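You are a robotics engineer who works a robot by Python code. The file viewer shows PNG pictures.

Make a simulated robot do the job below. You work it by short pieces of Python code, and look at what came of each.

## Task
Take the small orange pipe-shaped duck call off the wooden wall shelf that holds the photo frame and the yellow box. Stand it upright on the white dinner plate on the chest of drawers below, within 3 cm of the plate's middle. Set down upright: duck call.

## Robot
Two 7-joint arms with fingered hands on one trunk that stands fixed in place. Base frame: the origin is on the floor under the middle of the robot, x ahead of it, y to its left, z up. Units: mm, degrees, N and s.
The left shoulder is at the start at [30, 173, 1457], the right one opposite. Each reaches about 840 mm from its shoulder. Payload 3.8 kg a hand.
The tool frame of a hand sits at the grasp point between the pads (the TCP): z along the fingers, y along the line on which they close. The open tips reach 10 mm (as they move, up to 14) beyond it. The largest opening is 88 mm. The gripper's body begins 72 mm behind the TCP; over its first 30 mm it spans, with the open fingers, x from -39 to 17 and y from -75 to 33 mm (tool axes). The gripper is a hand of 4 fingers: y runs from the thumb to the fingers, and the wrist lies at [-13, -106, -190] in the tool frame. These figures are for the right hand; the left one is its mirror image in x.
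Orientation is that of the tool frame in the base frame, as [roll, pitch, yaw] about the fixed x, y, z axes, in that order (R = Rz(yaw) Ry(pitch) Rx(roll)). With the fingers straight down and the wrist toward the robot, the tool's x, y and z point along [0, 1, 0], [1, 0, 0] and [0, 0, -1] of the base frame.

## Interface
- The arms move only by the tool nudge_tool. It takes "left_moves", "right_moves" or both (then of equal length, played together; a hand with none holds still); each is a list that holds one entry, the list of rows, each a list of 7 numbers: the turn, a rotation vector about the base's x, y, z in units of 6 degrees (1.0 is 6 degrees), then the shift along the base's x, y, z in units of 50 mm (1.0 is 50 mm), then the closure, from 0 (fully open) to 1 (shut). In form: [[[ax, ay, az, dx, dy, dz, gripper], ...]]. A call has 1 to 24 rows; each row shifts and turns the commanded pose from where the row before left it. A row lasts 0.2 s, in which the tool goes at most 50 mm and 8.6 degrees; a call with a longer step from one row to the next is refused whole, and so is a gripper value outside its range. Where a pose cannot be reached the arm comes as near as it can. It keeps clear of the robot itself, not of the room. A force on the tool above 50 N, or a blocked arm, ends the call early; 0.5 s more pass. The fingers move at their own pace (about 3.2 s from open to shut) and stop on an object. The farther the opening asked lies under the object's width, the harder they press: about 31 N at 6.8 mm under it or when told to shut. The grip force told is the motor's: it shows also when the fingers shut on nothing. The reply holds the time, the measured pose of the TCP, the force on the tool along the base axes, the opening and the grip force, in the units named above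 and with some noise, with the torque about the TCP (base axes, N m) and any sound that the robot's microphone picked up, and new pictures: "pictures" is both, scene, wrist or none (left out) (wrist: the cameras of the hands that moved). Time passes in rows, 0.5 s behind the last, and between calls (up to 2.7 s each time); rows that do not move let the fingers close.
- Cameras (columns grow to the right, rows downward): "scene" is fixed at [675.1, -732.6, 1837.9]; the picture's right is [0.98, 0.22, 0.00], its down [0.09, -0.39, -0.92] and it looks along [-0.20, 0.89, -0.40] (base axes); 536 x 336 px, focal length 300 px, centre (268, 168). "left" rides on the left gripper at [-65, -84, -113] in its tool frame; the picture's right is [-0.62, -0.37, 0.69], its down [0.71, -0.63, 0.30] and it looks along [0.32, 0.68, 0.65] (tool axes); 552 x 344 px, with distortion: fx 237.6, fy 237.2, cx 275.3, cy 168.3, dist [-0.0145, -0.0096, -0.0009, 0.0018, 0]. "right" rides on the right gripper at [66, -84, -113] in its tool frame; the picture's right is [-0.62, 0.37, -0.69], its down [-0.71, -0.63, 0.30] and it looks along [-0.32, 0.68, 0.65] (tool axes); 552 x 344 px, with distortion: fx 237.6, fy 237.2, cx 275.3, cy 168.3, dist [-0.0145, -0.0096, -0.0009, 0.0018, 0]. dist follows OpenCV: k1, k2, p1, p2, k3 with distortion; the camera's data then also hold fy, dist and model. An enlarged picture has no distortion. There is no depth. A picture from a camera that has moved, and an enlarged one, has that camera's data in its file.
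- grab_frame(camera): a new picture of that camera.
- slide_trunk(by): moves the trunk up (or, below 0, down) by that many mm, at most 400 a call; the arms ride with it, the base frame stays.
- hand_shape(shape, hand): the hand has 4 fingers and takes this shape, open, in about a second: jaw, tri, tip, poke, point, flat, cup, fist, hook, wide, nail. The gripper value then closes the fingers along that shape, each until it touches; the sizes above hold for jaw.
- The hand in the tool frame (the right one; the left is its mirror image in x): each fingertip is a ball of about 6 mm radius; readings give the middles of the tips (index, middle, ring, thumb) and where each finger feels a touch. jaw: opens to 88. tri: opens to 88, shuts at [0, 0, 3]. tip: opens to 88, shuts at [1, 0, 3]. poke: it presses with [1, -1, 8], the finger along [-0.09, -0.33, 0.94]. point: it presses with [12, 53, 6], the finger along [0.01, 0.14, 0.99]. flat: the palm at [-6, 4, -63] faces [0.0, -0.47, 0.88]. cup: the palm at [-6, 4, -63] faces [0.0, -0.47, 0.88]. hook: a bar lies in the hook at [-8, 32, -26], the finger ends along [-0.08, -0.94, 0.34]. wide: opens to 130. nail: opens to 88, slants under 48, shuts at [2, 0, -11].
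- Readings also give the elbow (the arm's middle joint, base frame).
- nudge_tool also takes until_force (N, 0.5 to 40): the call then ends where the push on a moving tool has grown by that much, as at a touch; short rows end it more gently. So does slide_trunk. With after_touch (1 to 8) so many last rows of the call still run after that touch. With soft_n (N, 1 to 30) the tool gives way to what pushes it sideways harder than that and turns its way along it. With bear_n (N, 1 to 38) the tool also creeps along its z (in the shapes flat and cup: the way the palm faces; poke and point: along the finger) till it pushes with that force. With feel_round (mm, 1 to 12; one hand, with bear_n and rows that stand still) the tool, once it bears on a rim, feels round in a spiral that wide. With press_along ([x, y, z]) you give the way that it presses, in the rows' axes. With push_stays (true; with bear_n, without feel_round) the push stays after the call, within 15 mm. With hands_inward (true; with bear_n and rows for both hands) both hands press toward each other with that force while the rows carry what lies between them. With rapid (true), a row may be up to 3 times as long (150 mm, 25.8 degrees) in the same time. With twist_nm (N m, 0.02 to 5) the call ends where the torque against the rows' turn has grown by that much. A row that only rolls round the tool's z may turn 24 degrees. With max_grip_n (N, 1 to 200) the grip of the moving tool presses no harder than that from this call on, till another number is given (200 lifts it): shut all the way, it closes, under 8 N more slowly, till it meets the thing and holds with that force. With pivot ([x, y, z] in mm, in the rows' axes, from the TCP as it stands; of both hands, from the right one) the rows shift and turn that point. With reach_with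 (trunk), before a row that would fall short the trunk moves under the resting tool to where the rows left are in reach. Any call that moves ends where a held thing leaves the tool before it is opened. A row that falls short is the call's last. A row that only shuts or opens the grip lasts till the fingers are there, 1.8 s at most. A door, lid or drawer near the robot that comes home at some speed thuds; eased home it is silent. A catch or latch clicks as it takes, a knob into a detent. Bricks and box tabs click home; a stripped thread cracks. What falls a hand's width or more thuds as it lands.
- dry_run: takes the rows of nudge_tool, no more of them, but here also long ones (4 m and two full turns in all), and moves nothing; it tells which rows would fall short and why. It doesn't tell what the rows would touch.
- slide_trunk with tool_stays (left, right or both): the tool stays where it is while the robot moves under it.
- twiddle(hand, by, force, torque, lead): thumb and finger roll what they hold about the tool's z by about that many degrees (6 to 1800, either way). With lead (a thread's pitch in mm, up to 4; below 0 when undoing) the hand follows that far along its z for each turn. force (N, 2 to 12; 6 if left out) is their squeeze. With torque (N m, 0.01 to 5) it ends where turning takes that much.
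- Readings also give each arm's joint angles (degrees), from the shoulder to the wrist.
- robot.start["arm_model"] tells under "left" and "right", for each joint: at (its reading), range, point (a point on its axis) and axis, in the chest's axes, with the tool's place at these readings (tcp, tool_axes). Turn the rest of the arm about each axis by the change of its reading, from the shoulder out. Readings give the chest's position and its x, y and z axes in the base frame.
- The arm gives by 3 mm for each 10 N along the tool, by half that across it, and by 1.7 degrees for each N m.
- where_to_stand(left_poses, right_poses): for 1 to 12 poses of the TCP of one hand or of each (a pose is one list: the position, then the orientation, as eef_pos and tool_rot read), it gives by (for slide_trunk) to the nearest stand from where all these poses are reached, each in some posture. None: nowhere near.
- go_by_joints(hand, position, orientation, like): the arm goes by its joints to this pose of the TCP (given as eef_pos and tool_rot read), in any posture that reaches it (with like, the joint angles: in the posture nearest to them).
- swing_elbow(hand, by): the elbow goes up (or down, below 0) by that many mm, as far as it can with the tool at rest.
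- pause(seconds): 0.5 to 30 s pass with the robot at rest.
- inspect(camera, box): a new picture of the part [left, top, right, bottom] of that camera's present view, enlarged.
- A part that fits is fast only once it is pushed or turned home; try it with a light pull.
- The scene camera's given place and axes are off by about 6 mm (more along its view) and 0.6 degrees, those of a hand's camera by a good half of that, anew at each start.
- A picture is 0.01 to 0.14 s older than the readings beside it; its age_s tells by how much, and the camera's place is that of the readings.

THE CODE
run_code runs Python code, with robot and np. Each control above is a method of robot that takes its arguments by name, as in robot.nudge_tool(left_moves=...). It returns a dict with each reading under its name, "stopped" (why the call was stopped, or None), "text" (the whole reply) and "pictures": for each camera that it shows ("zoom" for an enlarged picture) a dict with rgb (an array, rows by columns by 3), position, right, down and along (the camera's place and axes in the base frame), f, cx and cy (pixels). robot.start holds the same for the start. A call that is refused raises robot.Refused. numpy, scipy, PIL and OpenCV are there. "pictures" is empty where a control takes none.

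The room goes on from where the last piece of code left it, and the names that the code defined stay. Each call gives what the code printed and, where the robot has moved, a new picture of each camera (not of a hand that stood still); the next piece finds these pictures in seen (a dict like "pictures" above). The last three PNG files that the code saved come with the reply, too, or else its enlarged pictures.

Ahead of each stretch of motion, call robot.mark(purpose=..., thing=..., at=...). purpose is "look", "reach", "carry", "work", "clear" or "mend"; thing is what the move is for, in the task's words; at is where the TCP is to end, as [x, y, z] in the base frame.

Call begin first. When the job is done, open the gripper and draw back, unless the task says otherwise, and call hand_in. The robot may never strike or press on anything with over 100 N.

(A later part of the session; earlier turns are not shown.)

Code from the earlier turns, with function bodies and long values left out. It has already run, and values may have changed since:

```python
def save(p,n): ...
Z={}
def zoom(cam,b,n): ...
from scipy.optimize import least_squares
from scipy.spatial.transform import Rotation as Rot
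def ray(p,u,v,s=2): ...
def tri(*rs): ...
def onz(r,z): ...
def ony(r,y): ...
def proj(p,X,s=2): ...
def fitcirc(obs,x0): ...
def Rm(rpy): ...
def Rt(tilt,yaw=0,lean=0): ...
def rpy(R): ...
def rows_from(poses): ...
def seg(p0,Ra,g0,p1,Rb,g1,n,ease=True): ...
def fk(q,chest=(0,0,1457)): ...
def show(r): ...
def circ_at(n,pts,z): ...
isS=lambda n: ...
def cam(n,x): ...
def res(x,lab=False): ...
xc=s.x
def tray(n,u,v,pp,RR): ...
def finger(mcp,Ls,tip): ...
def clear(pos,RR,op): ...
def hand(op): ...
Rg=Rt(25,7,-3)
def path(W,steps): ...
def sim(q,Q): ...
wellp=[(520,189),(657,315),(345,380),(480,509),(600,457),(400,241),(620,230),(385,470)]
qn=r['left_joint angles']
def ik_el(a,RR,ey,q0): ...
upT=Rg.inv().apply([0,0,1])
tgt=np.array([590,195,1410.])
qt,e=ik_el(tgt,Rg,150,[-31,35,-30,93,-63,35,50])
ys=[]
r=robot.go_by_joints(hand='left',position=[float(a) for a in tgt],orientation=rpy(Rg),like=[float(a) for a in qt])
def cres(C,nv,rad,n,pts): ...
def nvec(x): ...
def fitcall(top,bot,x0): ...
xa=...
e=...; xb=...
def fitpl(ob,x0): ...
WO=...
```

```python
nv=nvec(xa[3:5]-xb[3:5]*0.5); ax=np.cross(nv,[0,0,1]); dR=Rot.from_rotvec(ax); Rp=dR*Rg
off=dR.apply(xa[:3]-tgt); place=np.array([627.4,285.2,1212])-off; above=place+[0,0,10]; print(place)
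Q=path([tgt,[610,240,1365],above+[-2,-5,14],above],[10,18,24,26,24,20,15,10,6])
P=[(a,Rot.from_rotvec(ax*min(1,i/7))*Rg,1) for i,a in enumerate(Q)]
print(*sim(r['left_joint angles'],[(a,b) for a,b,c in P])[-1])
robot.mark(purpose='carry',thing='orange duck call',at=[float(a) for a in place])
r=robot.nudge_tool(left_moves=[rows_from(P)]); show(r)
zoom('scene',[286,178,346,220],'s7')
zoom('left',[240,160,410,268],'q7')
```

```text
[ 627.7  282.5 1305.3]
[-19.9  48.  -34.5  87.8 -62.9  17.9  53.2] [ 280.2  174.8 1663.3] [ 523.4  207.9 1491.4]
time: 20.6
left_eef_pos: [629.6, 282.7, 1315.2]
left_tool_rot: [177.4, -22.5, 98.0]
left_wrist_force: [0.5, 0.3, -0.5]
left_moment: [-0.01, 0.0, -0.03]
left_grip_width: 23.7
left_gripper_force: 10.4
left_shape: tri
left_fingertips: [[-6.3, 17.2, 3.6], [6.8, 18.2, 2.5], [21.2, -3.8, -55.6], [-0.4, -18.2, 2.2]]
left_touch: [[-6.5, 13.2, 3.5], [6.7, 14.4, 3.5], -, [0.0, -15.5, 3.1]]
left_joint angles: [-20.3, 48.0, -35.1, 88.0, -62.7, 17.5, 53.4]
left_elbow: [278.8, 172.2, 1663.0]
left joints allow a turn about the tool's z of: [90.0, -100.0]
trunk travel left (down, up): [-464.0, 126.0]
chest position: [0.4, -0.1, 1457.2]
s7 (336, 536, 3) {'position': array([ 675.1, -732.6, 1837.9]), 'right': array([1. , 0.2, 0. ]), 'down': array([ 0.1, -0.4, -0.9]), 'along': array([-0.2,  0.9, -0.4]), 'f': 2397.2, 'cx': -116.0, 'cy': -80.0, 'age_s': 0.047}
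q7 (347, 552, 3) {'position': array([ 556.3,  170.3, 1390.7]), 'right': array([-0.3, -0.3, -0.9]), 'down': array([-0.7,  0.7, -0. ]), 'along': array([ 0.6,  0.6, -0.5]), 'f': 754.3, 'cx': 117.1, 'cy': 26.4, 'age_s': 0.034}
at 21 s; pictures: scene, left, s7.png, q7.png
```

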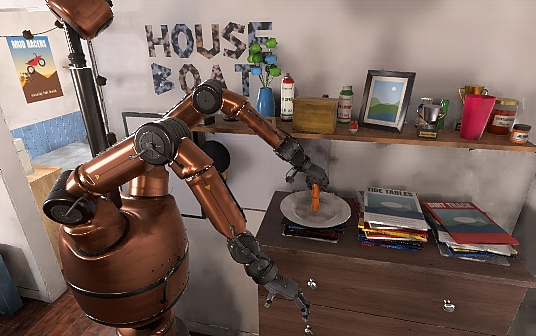

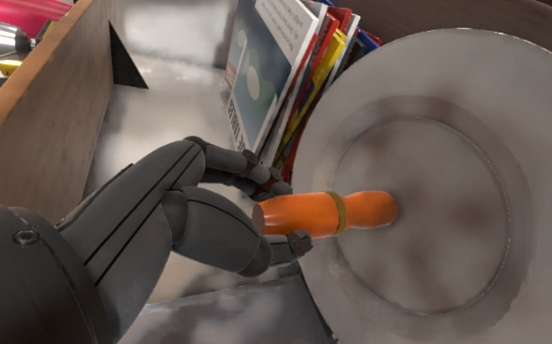

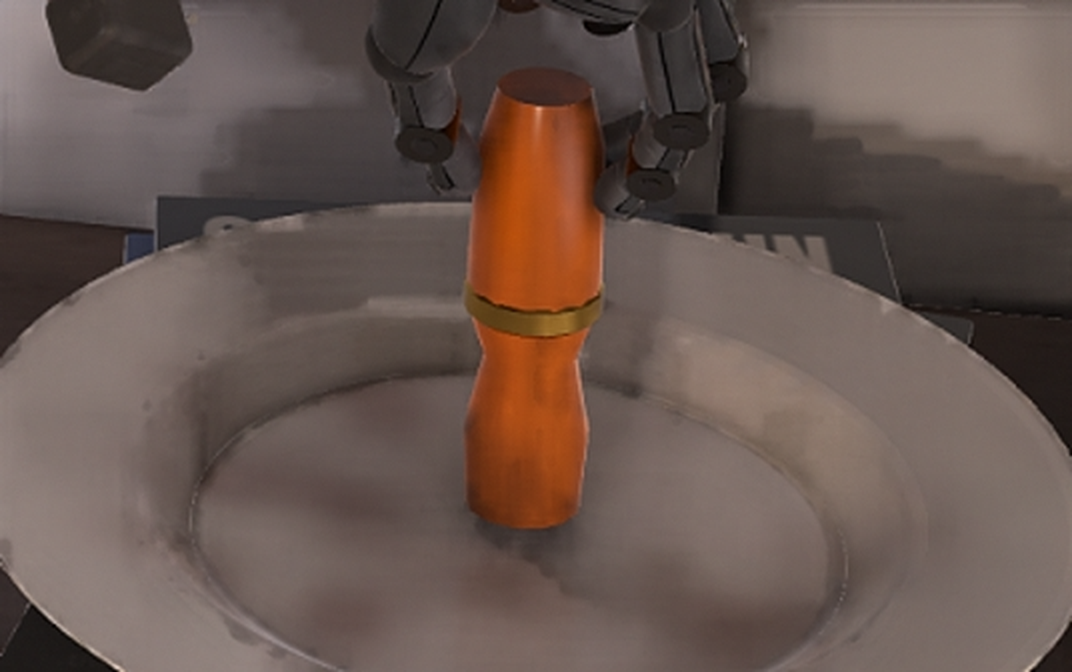

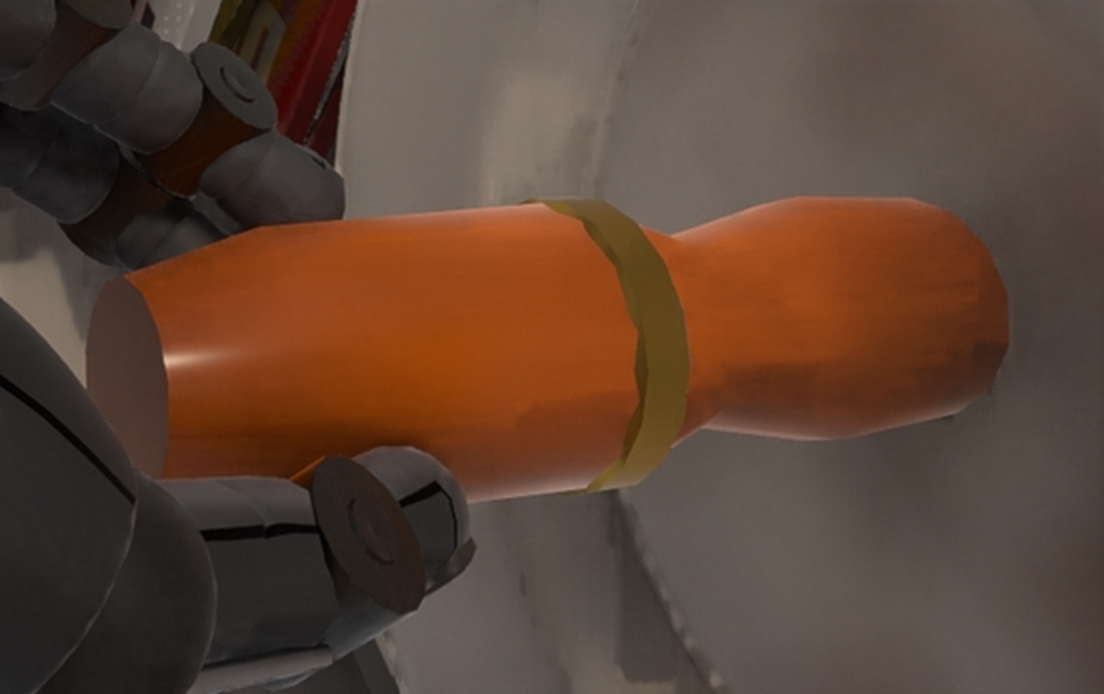

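```python
for n in ['s7','q7']: Z[n+'c']=cam(n,xc)
xa,e=fitcall([('s7c',[(498,85),(545,68),(593,89),(545,107)]),('q7c',[(123,277),(86,370),(168,395),(155,325),(165,460),(97,305)])],[('s7c',[(467,503),(490,522),(527,529),(560,524),(579,510)]),('q7c',[(950,213),(990,250),(1008,300),(1008,350),(990,390)])],[628,285,1222])
print('now',xa[:3],np.degrees(xa[3:5]),xa[5:],e)
zoom('left',[240,160,410,268],'q8')
```

```text
now [ 629.4  284.4 1221.6] [-0.6  1.1] [111.9  10.7  13.7] 1.0860817705287014
q8 (347, 552, 3) {'position': array([ 556.3,  170.3, 1390.7]), 'right': array([-0.3, -0.3, -0.9]), 'down': array([-0.7,  0.7, -0. ]), 'along': array([ 0.6,  0.6, -0.5]), 'f': 754.3, 'cx': 117.1, 'cy': 26.4, 'age_s': 0.034}
at 21 s; pictures: q8.png
```

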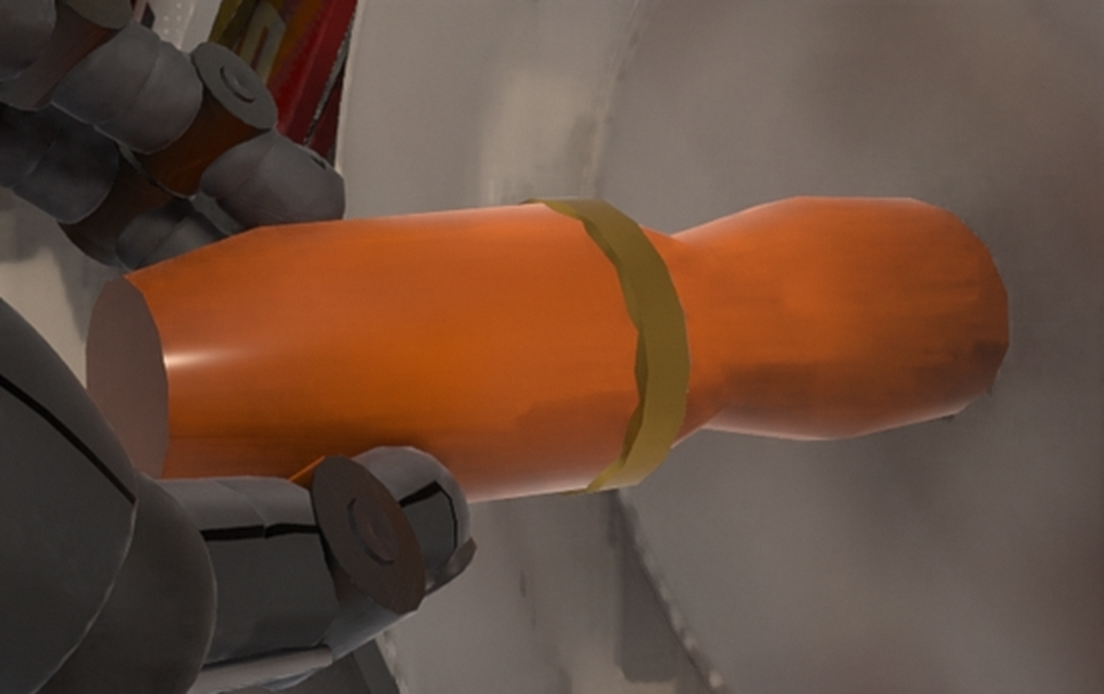

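```python
rows=[[0,0,0,dx/50,0,-d/50,1.0] for d,dx in zip((3,2.5,2,1.5,1,1,1,1),(-.6,-.5,-.4,0,0,0,0,0))]
r=robot.nudge_tool(left_moves=[rows],until_force=2); show(r)
zoom('scene',[286,178,346,220],'s9')
zoom('left',[240,160,410,268],'q9')
```

```text
time: 23.0
left_eef_pos: [625.8, 281.8, 1304.7]
left_tool_rot: [177.4, -22.4, 97.9]
left_wrist_force: [-0.5, -0.1, 0.6]
left_moment: [-0.01, -0.02, 0.02]
left_grip_width: 24.0
left_gripper_force: 10.1
left_shape: tri
left_fingertips: [[-6.3, 17.2, 3.6], [6.8, 18.2, 2.5], [21.2, -3.8, -55.6], [-0.4, -18.2, 2.2]]
left_touch: [[-6.3, 14.1, 4.1], [5.8, 13.4, 2.7], -, [-0.7, -15.3, 2.3]]
left_joint angles: [-21.6, 49.9, -37.6, 88.9, -63.9, 15.2, 56.6]
left_elbow: [282.9, 165.3, 1660.5]
left joints allow a turn about the tool's z of: [90.0, -100.0]
trunk travel left (down, up): [-464.0, 126.0]
chest position: [0.1, -0.2, 1457.2]
stopped in row 8 (left hand): the force on the tool changed by as much as was asked; the commanded pose now lies on the row's line, as far along as the tool got
s9 (336, 536, 3) {'position': array([ 675.1, -732.6, 1837.9]), 'right': array([1. , 0.2, 0. ]), 'down': array([ 0.1, -0.4, -0.9]), 'along': array([-0.2,  0.9, -0.4]), 'f': 2397.2, 'cx': -116.0, 'cy': -80.0, 'age_s': 0.029}
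q9 (347, 552, 3) {'position': array([ 553.5,  168.5, 1378.9]), 'right': array([-0.3, -0.3, -0.9]), 'down': array([-0.7,  0.7, -0. ]), 'along': array([ 0.6,  0.6, -0.5]), 'f': 754.3, 'cx': 117.1, 'cy': 26.4, 'age_s': 0.049}
at 23 s; pictures: scene, left, s9.png, q9.png
```

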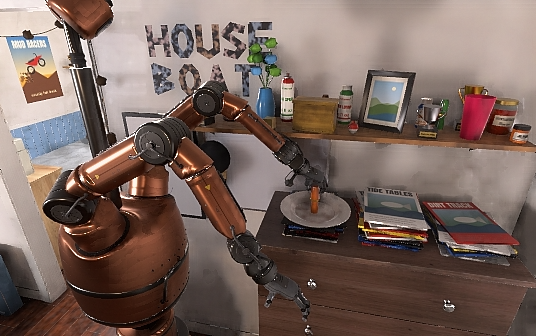

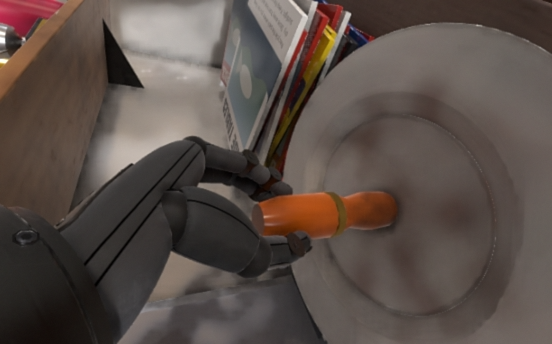

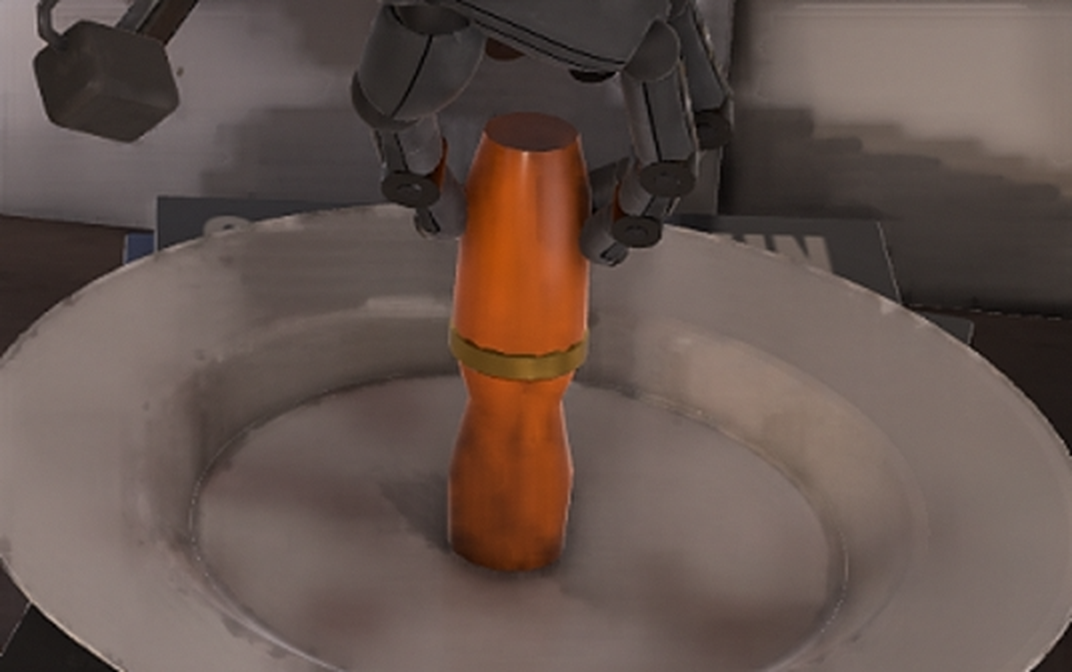

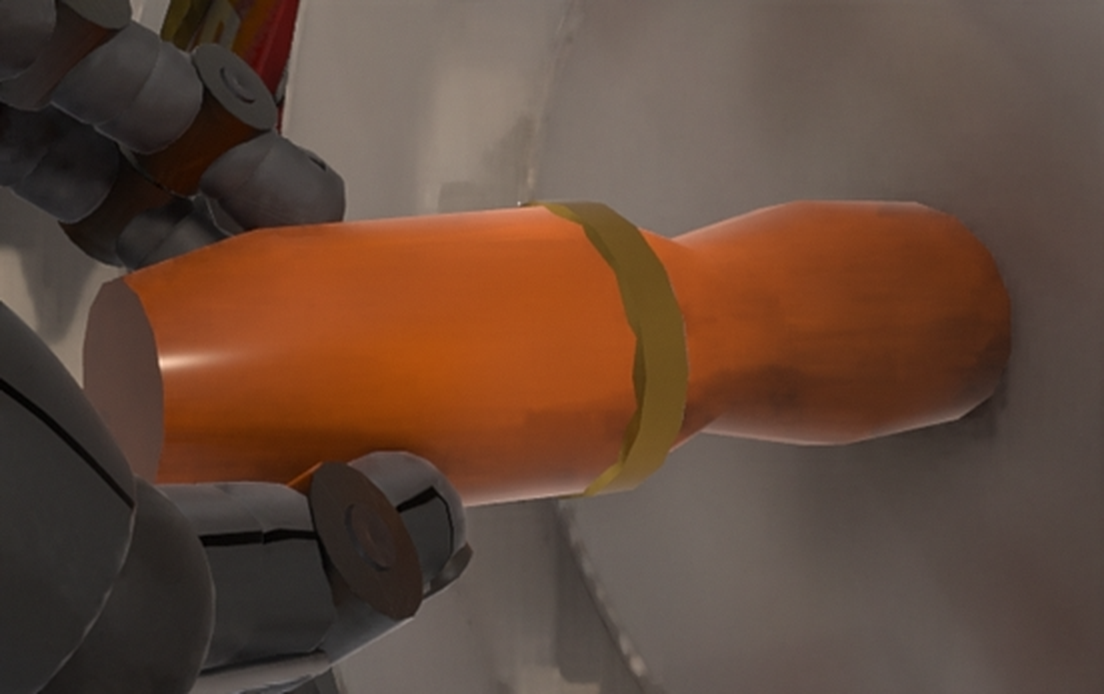

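```python
robot.mark(purpose='clear',thing='orange duck call',at=[590,180,1420])
r=robot.nudge_tool(left_moves=[[[0,0,0,0,0,0,0.35]]]); show(r)
zoom('scene',[286,178,346,220],'s10')
```

```text
time: 24.3
left_eef_pos: [625.4, 281.6, 1304.2]
left_tool_rot: [177.5, -22.5, 98.1]
left_wrist_force: [0.8, -0.1, 0.3]
left_mean force: [0.06, 0.09, 0.35]
left_moment: [0.01, 0.02, 0.0]
left_grip_width: 57.0
left_gripper_force: 0.0
left_shape: tri
left_fingertips: [[-7.0, 33.5, 2.4], [7.2, 34.8, 2.3], [21.1, -5.7, -47.0], [0.9, -36.2, 2.7]]
left_joint angles: [-21.8, 50.0, -37.8, 89.1, -64.0, 15.0, 56.8]
left_elbow: [284.0, 164.9, 1657.9]
left joints allow a turn about the tool's z of: [90.0, -100.0]
trunk travel left (down, up): [-464.0, 126.0]
chest position: [0.4, -0.1, 1457.2]
s10 (336, 536, 3) {'position': array([ 675.1, -732.6, 1837.9]), 'right': array([1. , 0.2, 0. ]), 'down': array([ 0.1, -0.4, -0.9]), 'along': array([-0.2,  0.9, -0.4]), 'f': 2397.2, 'cx': -116.0, 'cy': -80.0, 'age_s': 0.051}
at 24 s; pictures: scene, left, s10.png
```

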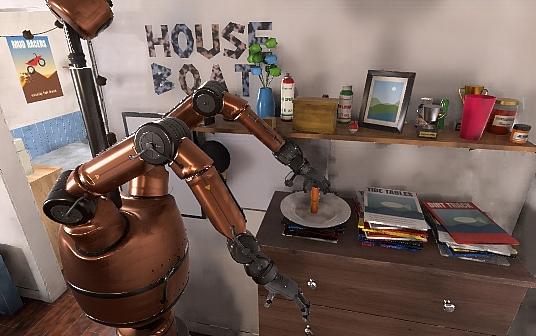

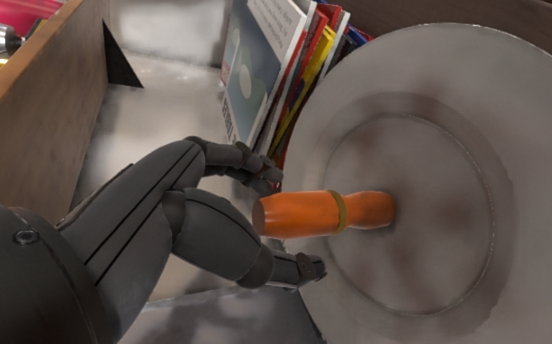

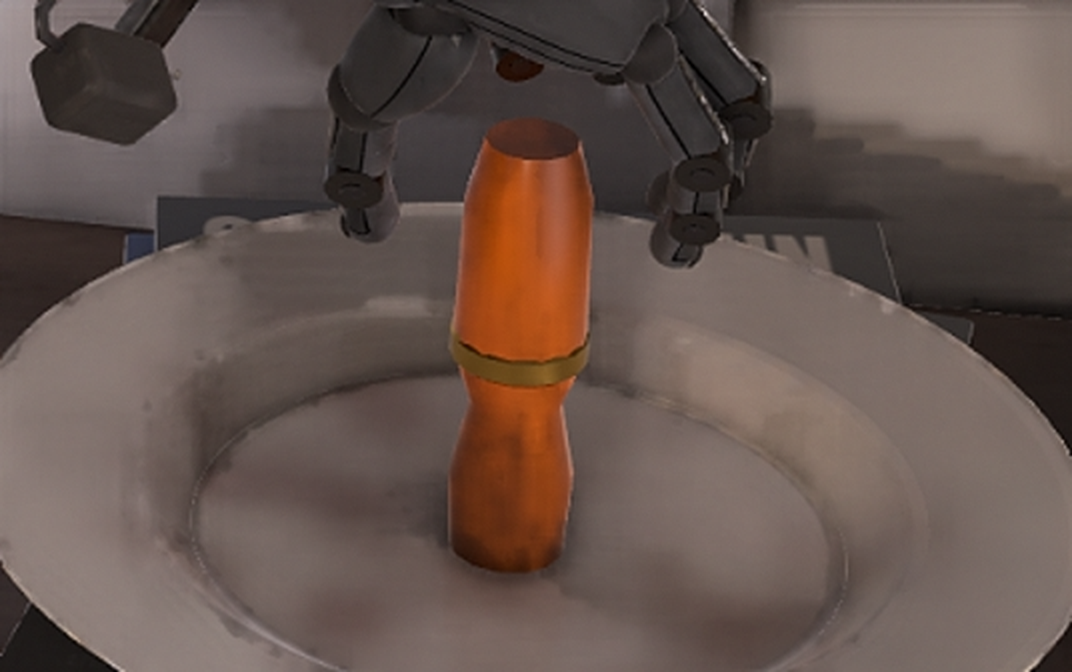

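```python
pc=np.array(r['left_eef_pos'])
Q=path([pc,pc+[1,-16,36],pc+[-10,-58,80],[590,170,1420]],[8,16,24,30,32,30,22,12])
P=[(a,Rp,max(0,0.35-0.06*i)) for i,a in enumerate(Q)]
print(*sim(r['left_joint angles'],[(a,b) for a,b,c in P])[-1])
robot.mark(purpose='clear',thing='orange duck call',at=[590,170,1420])
r=robot.nudge_tool(left_moves=[rows_from(P)]); show(r)
zoom('scene',[260,175,380,250],'f2')
zoom('left',[290,105,515,344],'p6')
zoom('scene',[170,30,536,160],'all')
```

```text
[-35.1  37.  -29.3  91.7 -57.4  37.5  50.4] [ 218.5  150.6 1720. ] [ 485.7   95.4 1596. ]
time: 26.4
left_eef_pos: [588.2, 168.1, 1419.4]
left_tool_rot: [177.5, -22.5, 98.2]
left_wrist_force: [-0.4, -0.4, 0.9]
left_moment: [0.02, 0.01, 0.0]
left_grip_width: 87.9
left_gripper_force: 0.0
left_shape: tri
left_fingertips: [[-8.4, 49.7, 2.1], [7.2, 49.7, 3.7], [21.0, -6.1, -46.4], [0.0, -50.1, 1.5]]
left_joint angles: [-36.0, 36.9, -30.2, 92.4, -57.5, 37.0, 50.9]
left_elbow: [218.3, 147.9, 1720.9]
left joints allow a turn about the tool's z of: [110.0, -100.0]
trunk travel left (down, up): [-464.0, 126.0]
chest position: [0.2, -0.1, 1457.2]
f2 (336, 536, 3) {'position': array([ 675.1, -732.6, 1837.9]), 'right': array([1. , 0.2, 0. ]), 'down': array([ 0.1, -0.4, -0.9]), 'along': array([-0.2,  0.9, -0.4]), 'f': 1338.5, 'cx': 35.7, 'cy': -30.8, 'age_s': 0.025}
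p6 (347, 552, 3) {'position': array([ 515.8,   55.7, 1494.9]), 'right': array([-0.3, -0.3, -0.9]), 'down': array([-0.7,  0.7, -0. ]), 'along': array([ 0.6,  0.6, -0.5]), 'f': 328.5, 'cx': 121.3, 'cy': 89.4, 'age_s': 0.045}
all (336, 536, 3) {'position': array([ 675.1, -732.6, 1837.9]), 'right': array([1. , 0.2, 0. ]), 'down': array([ 0.1, -0.4, -0.9]), 'along': array([-0.2,  0.9, -0.4]), 'f': 438.8, 'cx': 143.5, 'cy': 246.0, 'age_s': 0.025}
at 26 s; pictures: scene, left, f2.png, p6.png, all.png
```

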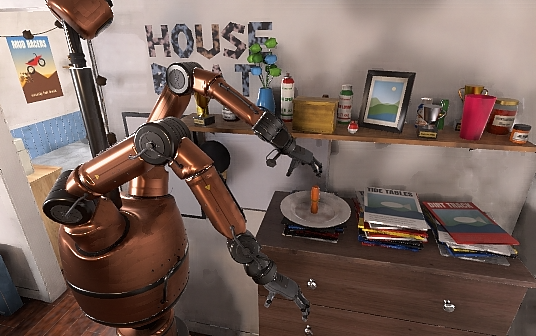

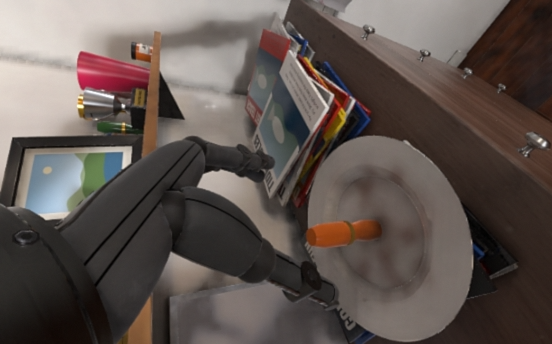

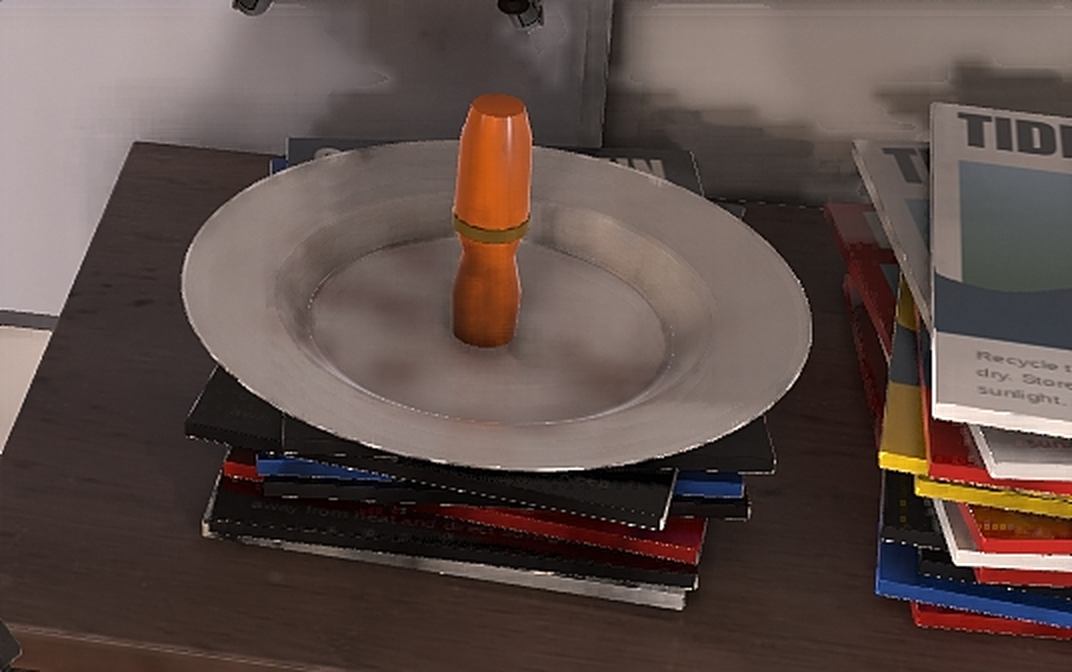

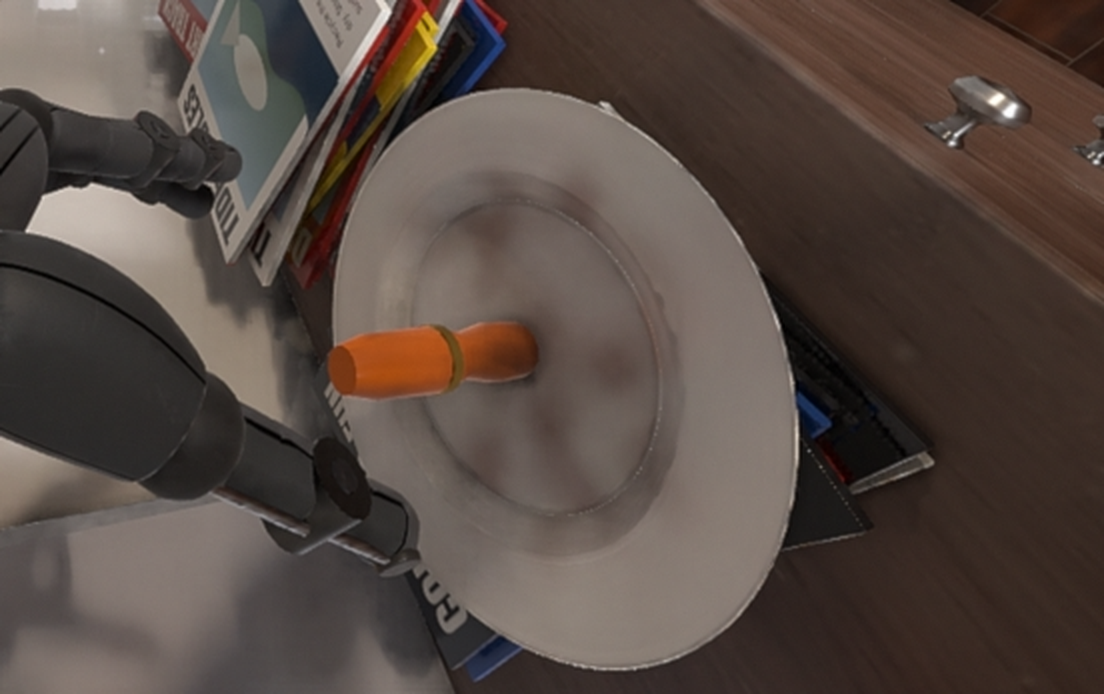

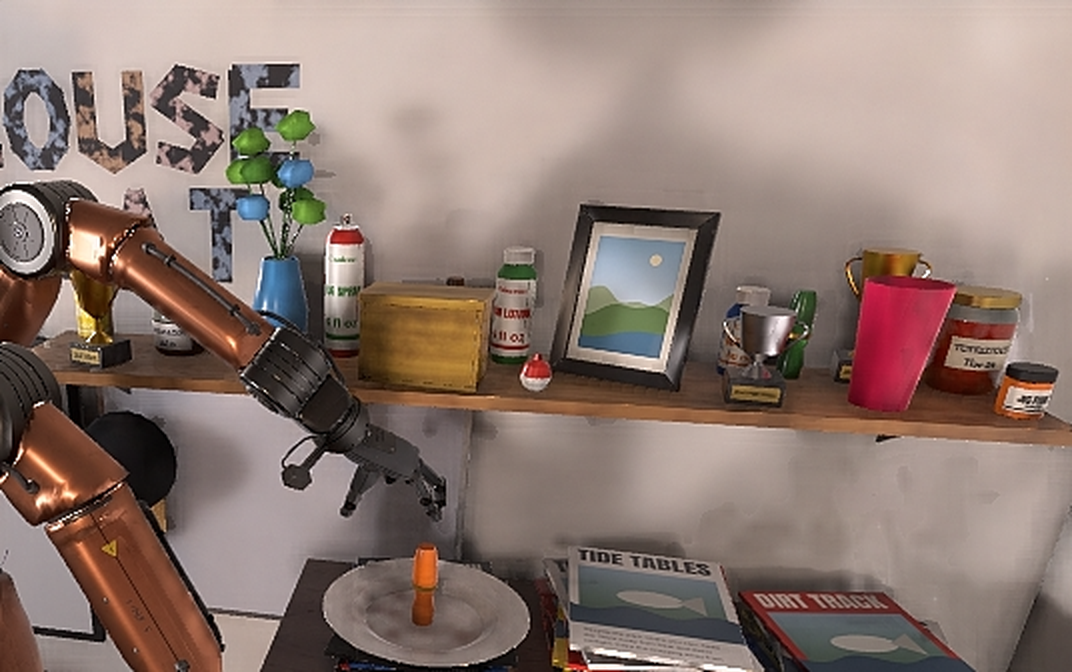

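```python
for n in ['f2','p6']: Z[n+'c']=cam(n,xc)
t,e=tri(ray('f2c',499,105),ray('p6c',342,371)); print(t,e,'off middle',np.hypot(t[0]-627.4,t[1]-285.2),'base',onz(ray('f2c',485,330),1212))
zoom('scene',[165,80,245,130],'a2')
```

```text
[ 626.1  286.6 1318.5] [0.1, 0.1] off middle 1.952474705304107 base [ 626.6  279.9 1212. ]
a2 (336, 536, 3) {'position': array([ 675.1, -732.6, 1837.9]), 'right': array([1. , 0.2, 0. ]), 'down': array([ 0.1, -0.4, -0.9]), 'along': array([-0.2,  0.9, -0.4]), 'f': 2007.7, 'cx': 690.1, 'cy': 590.1, 'age_s': 0.025}
at 26 s; pictures: a2.png
```

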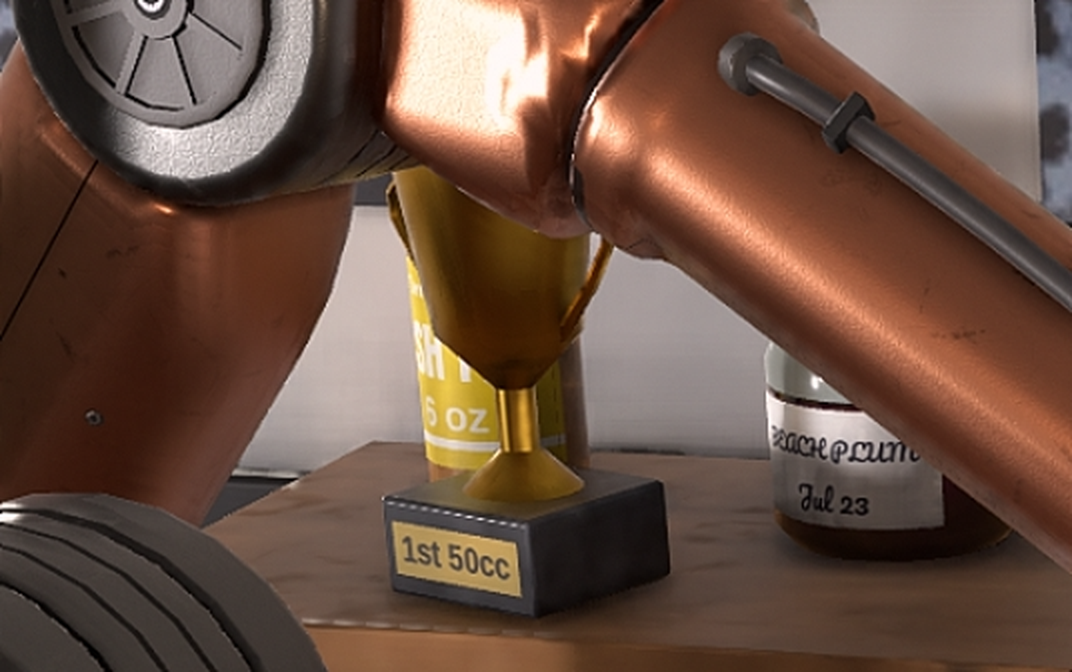

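Request:
hand_in()

```text
Handed in.
```

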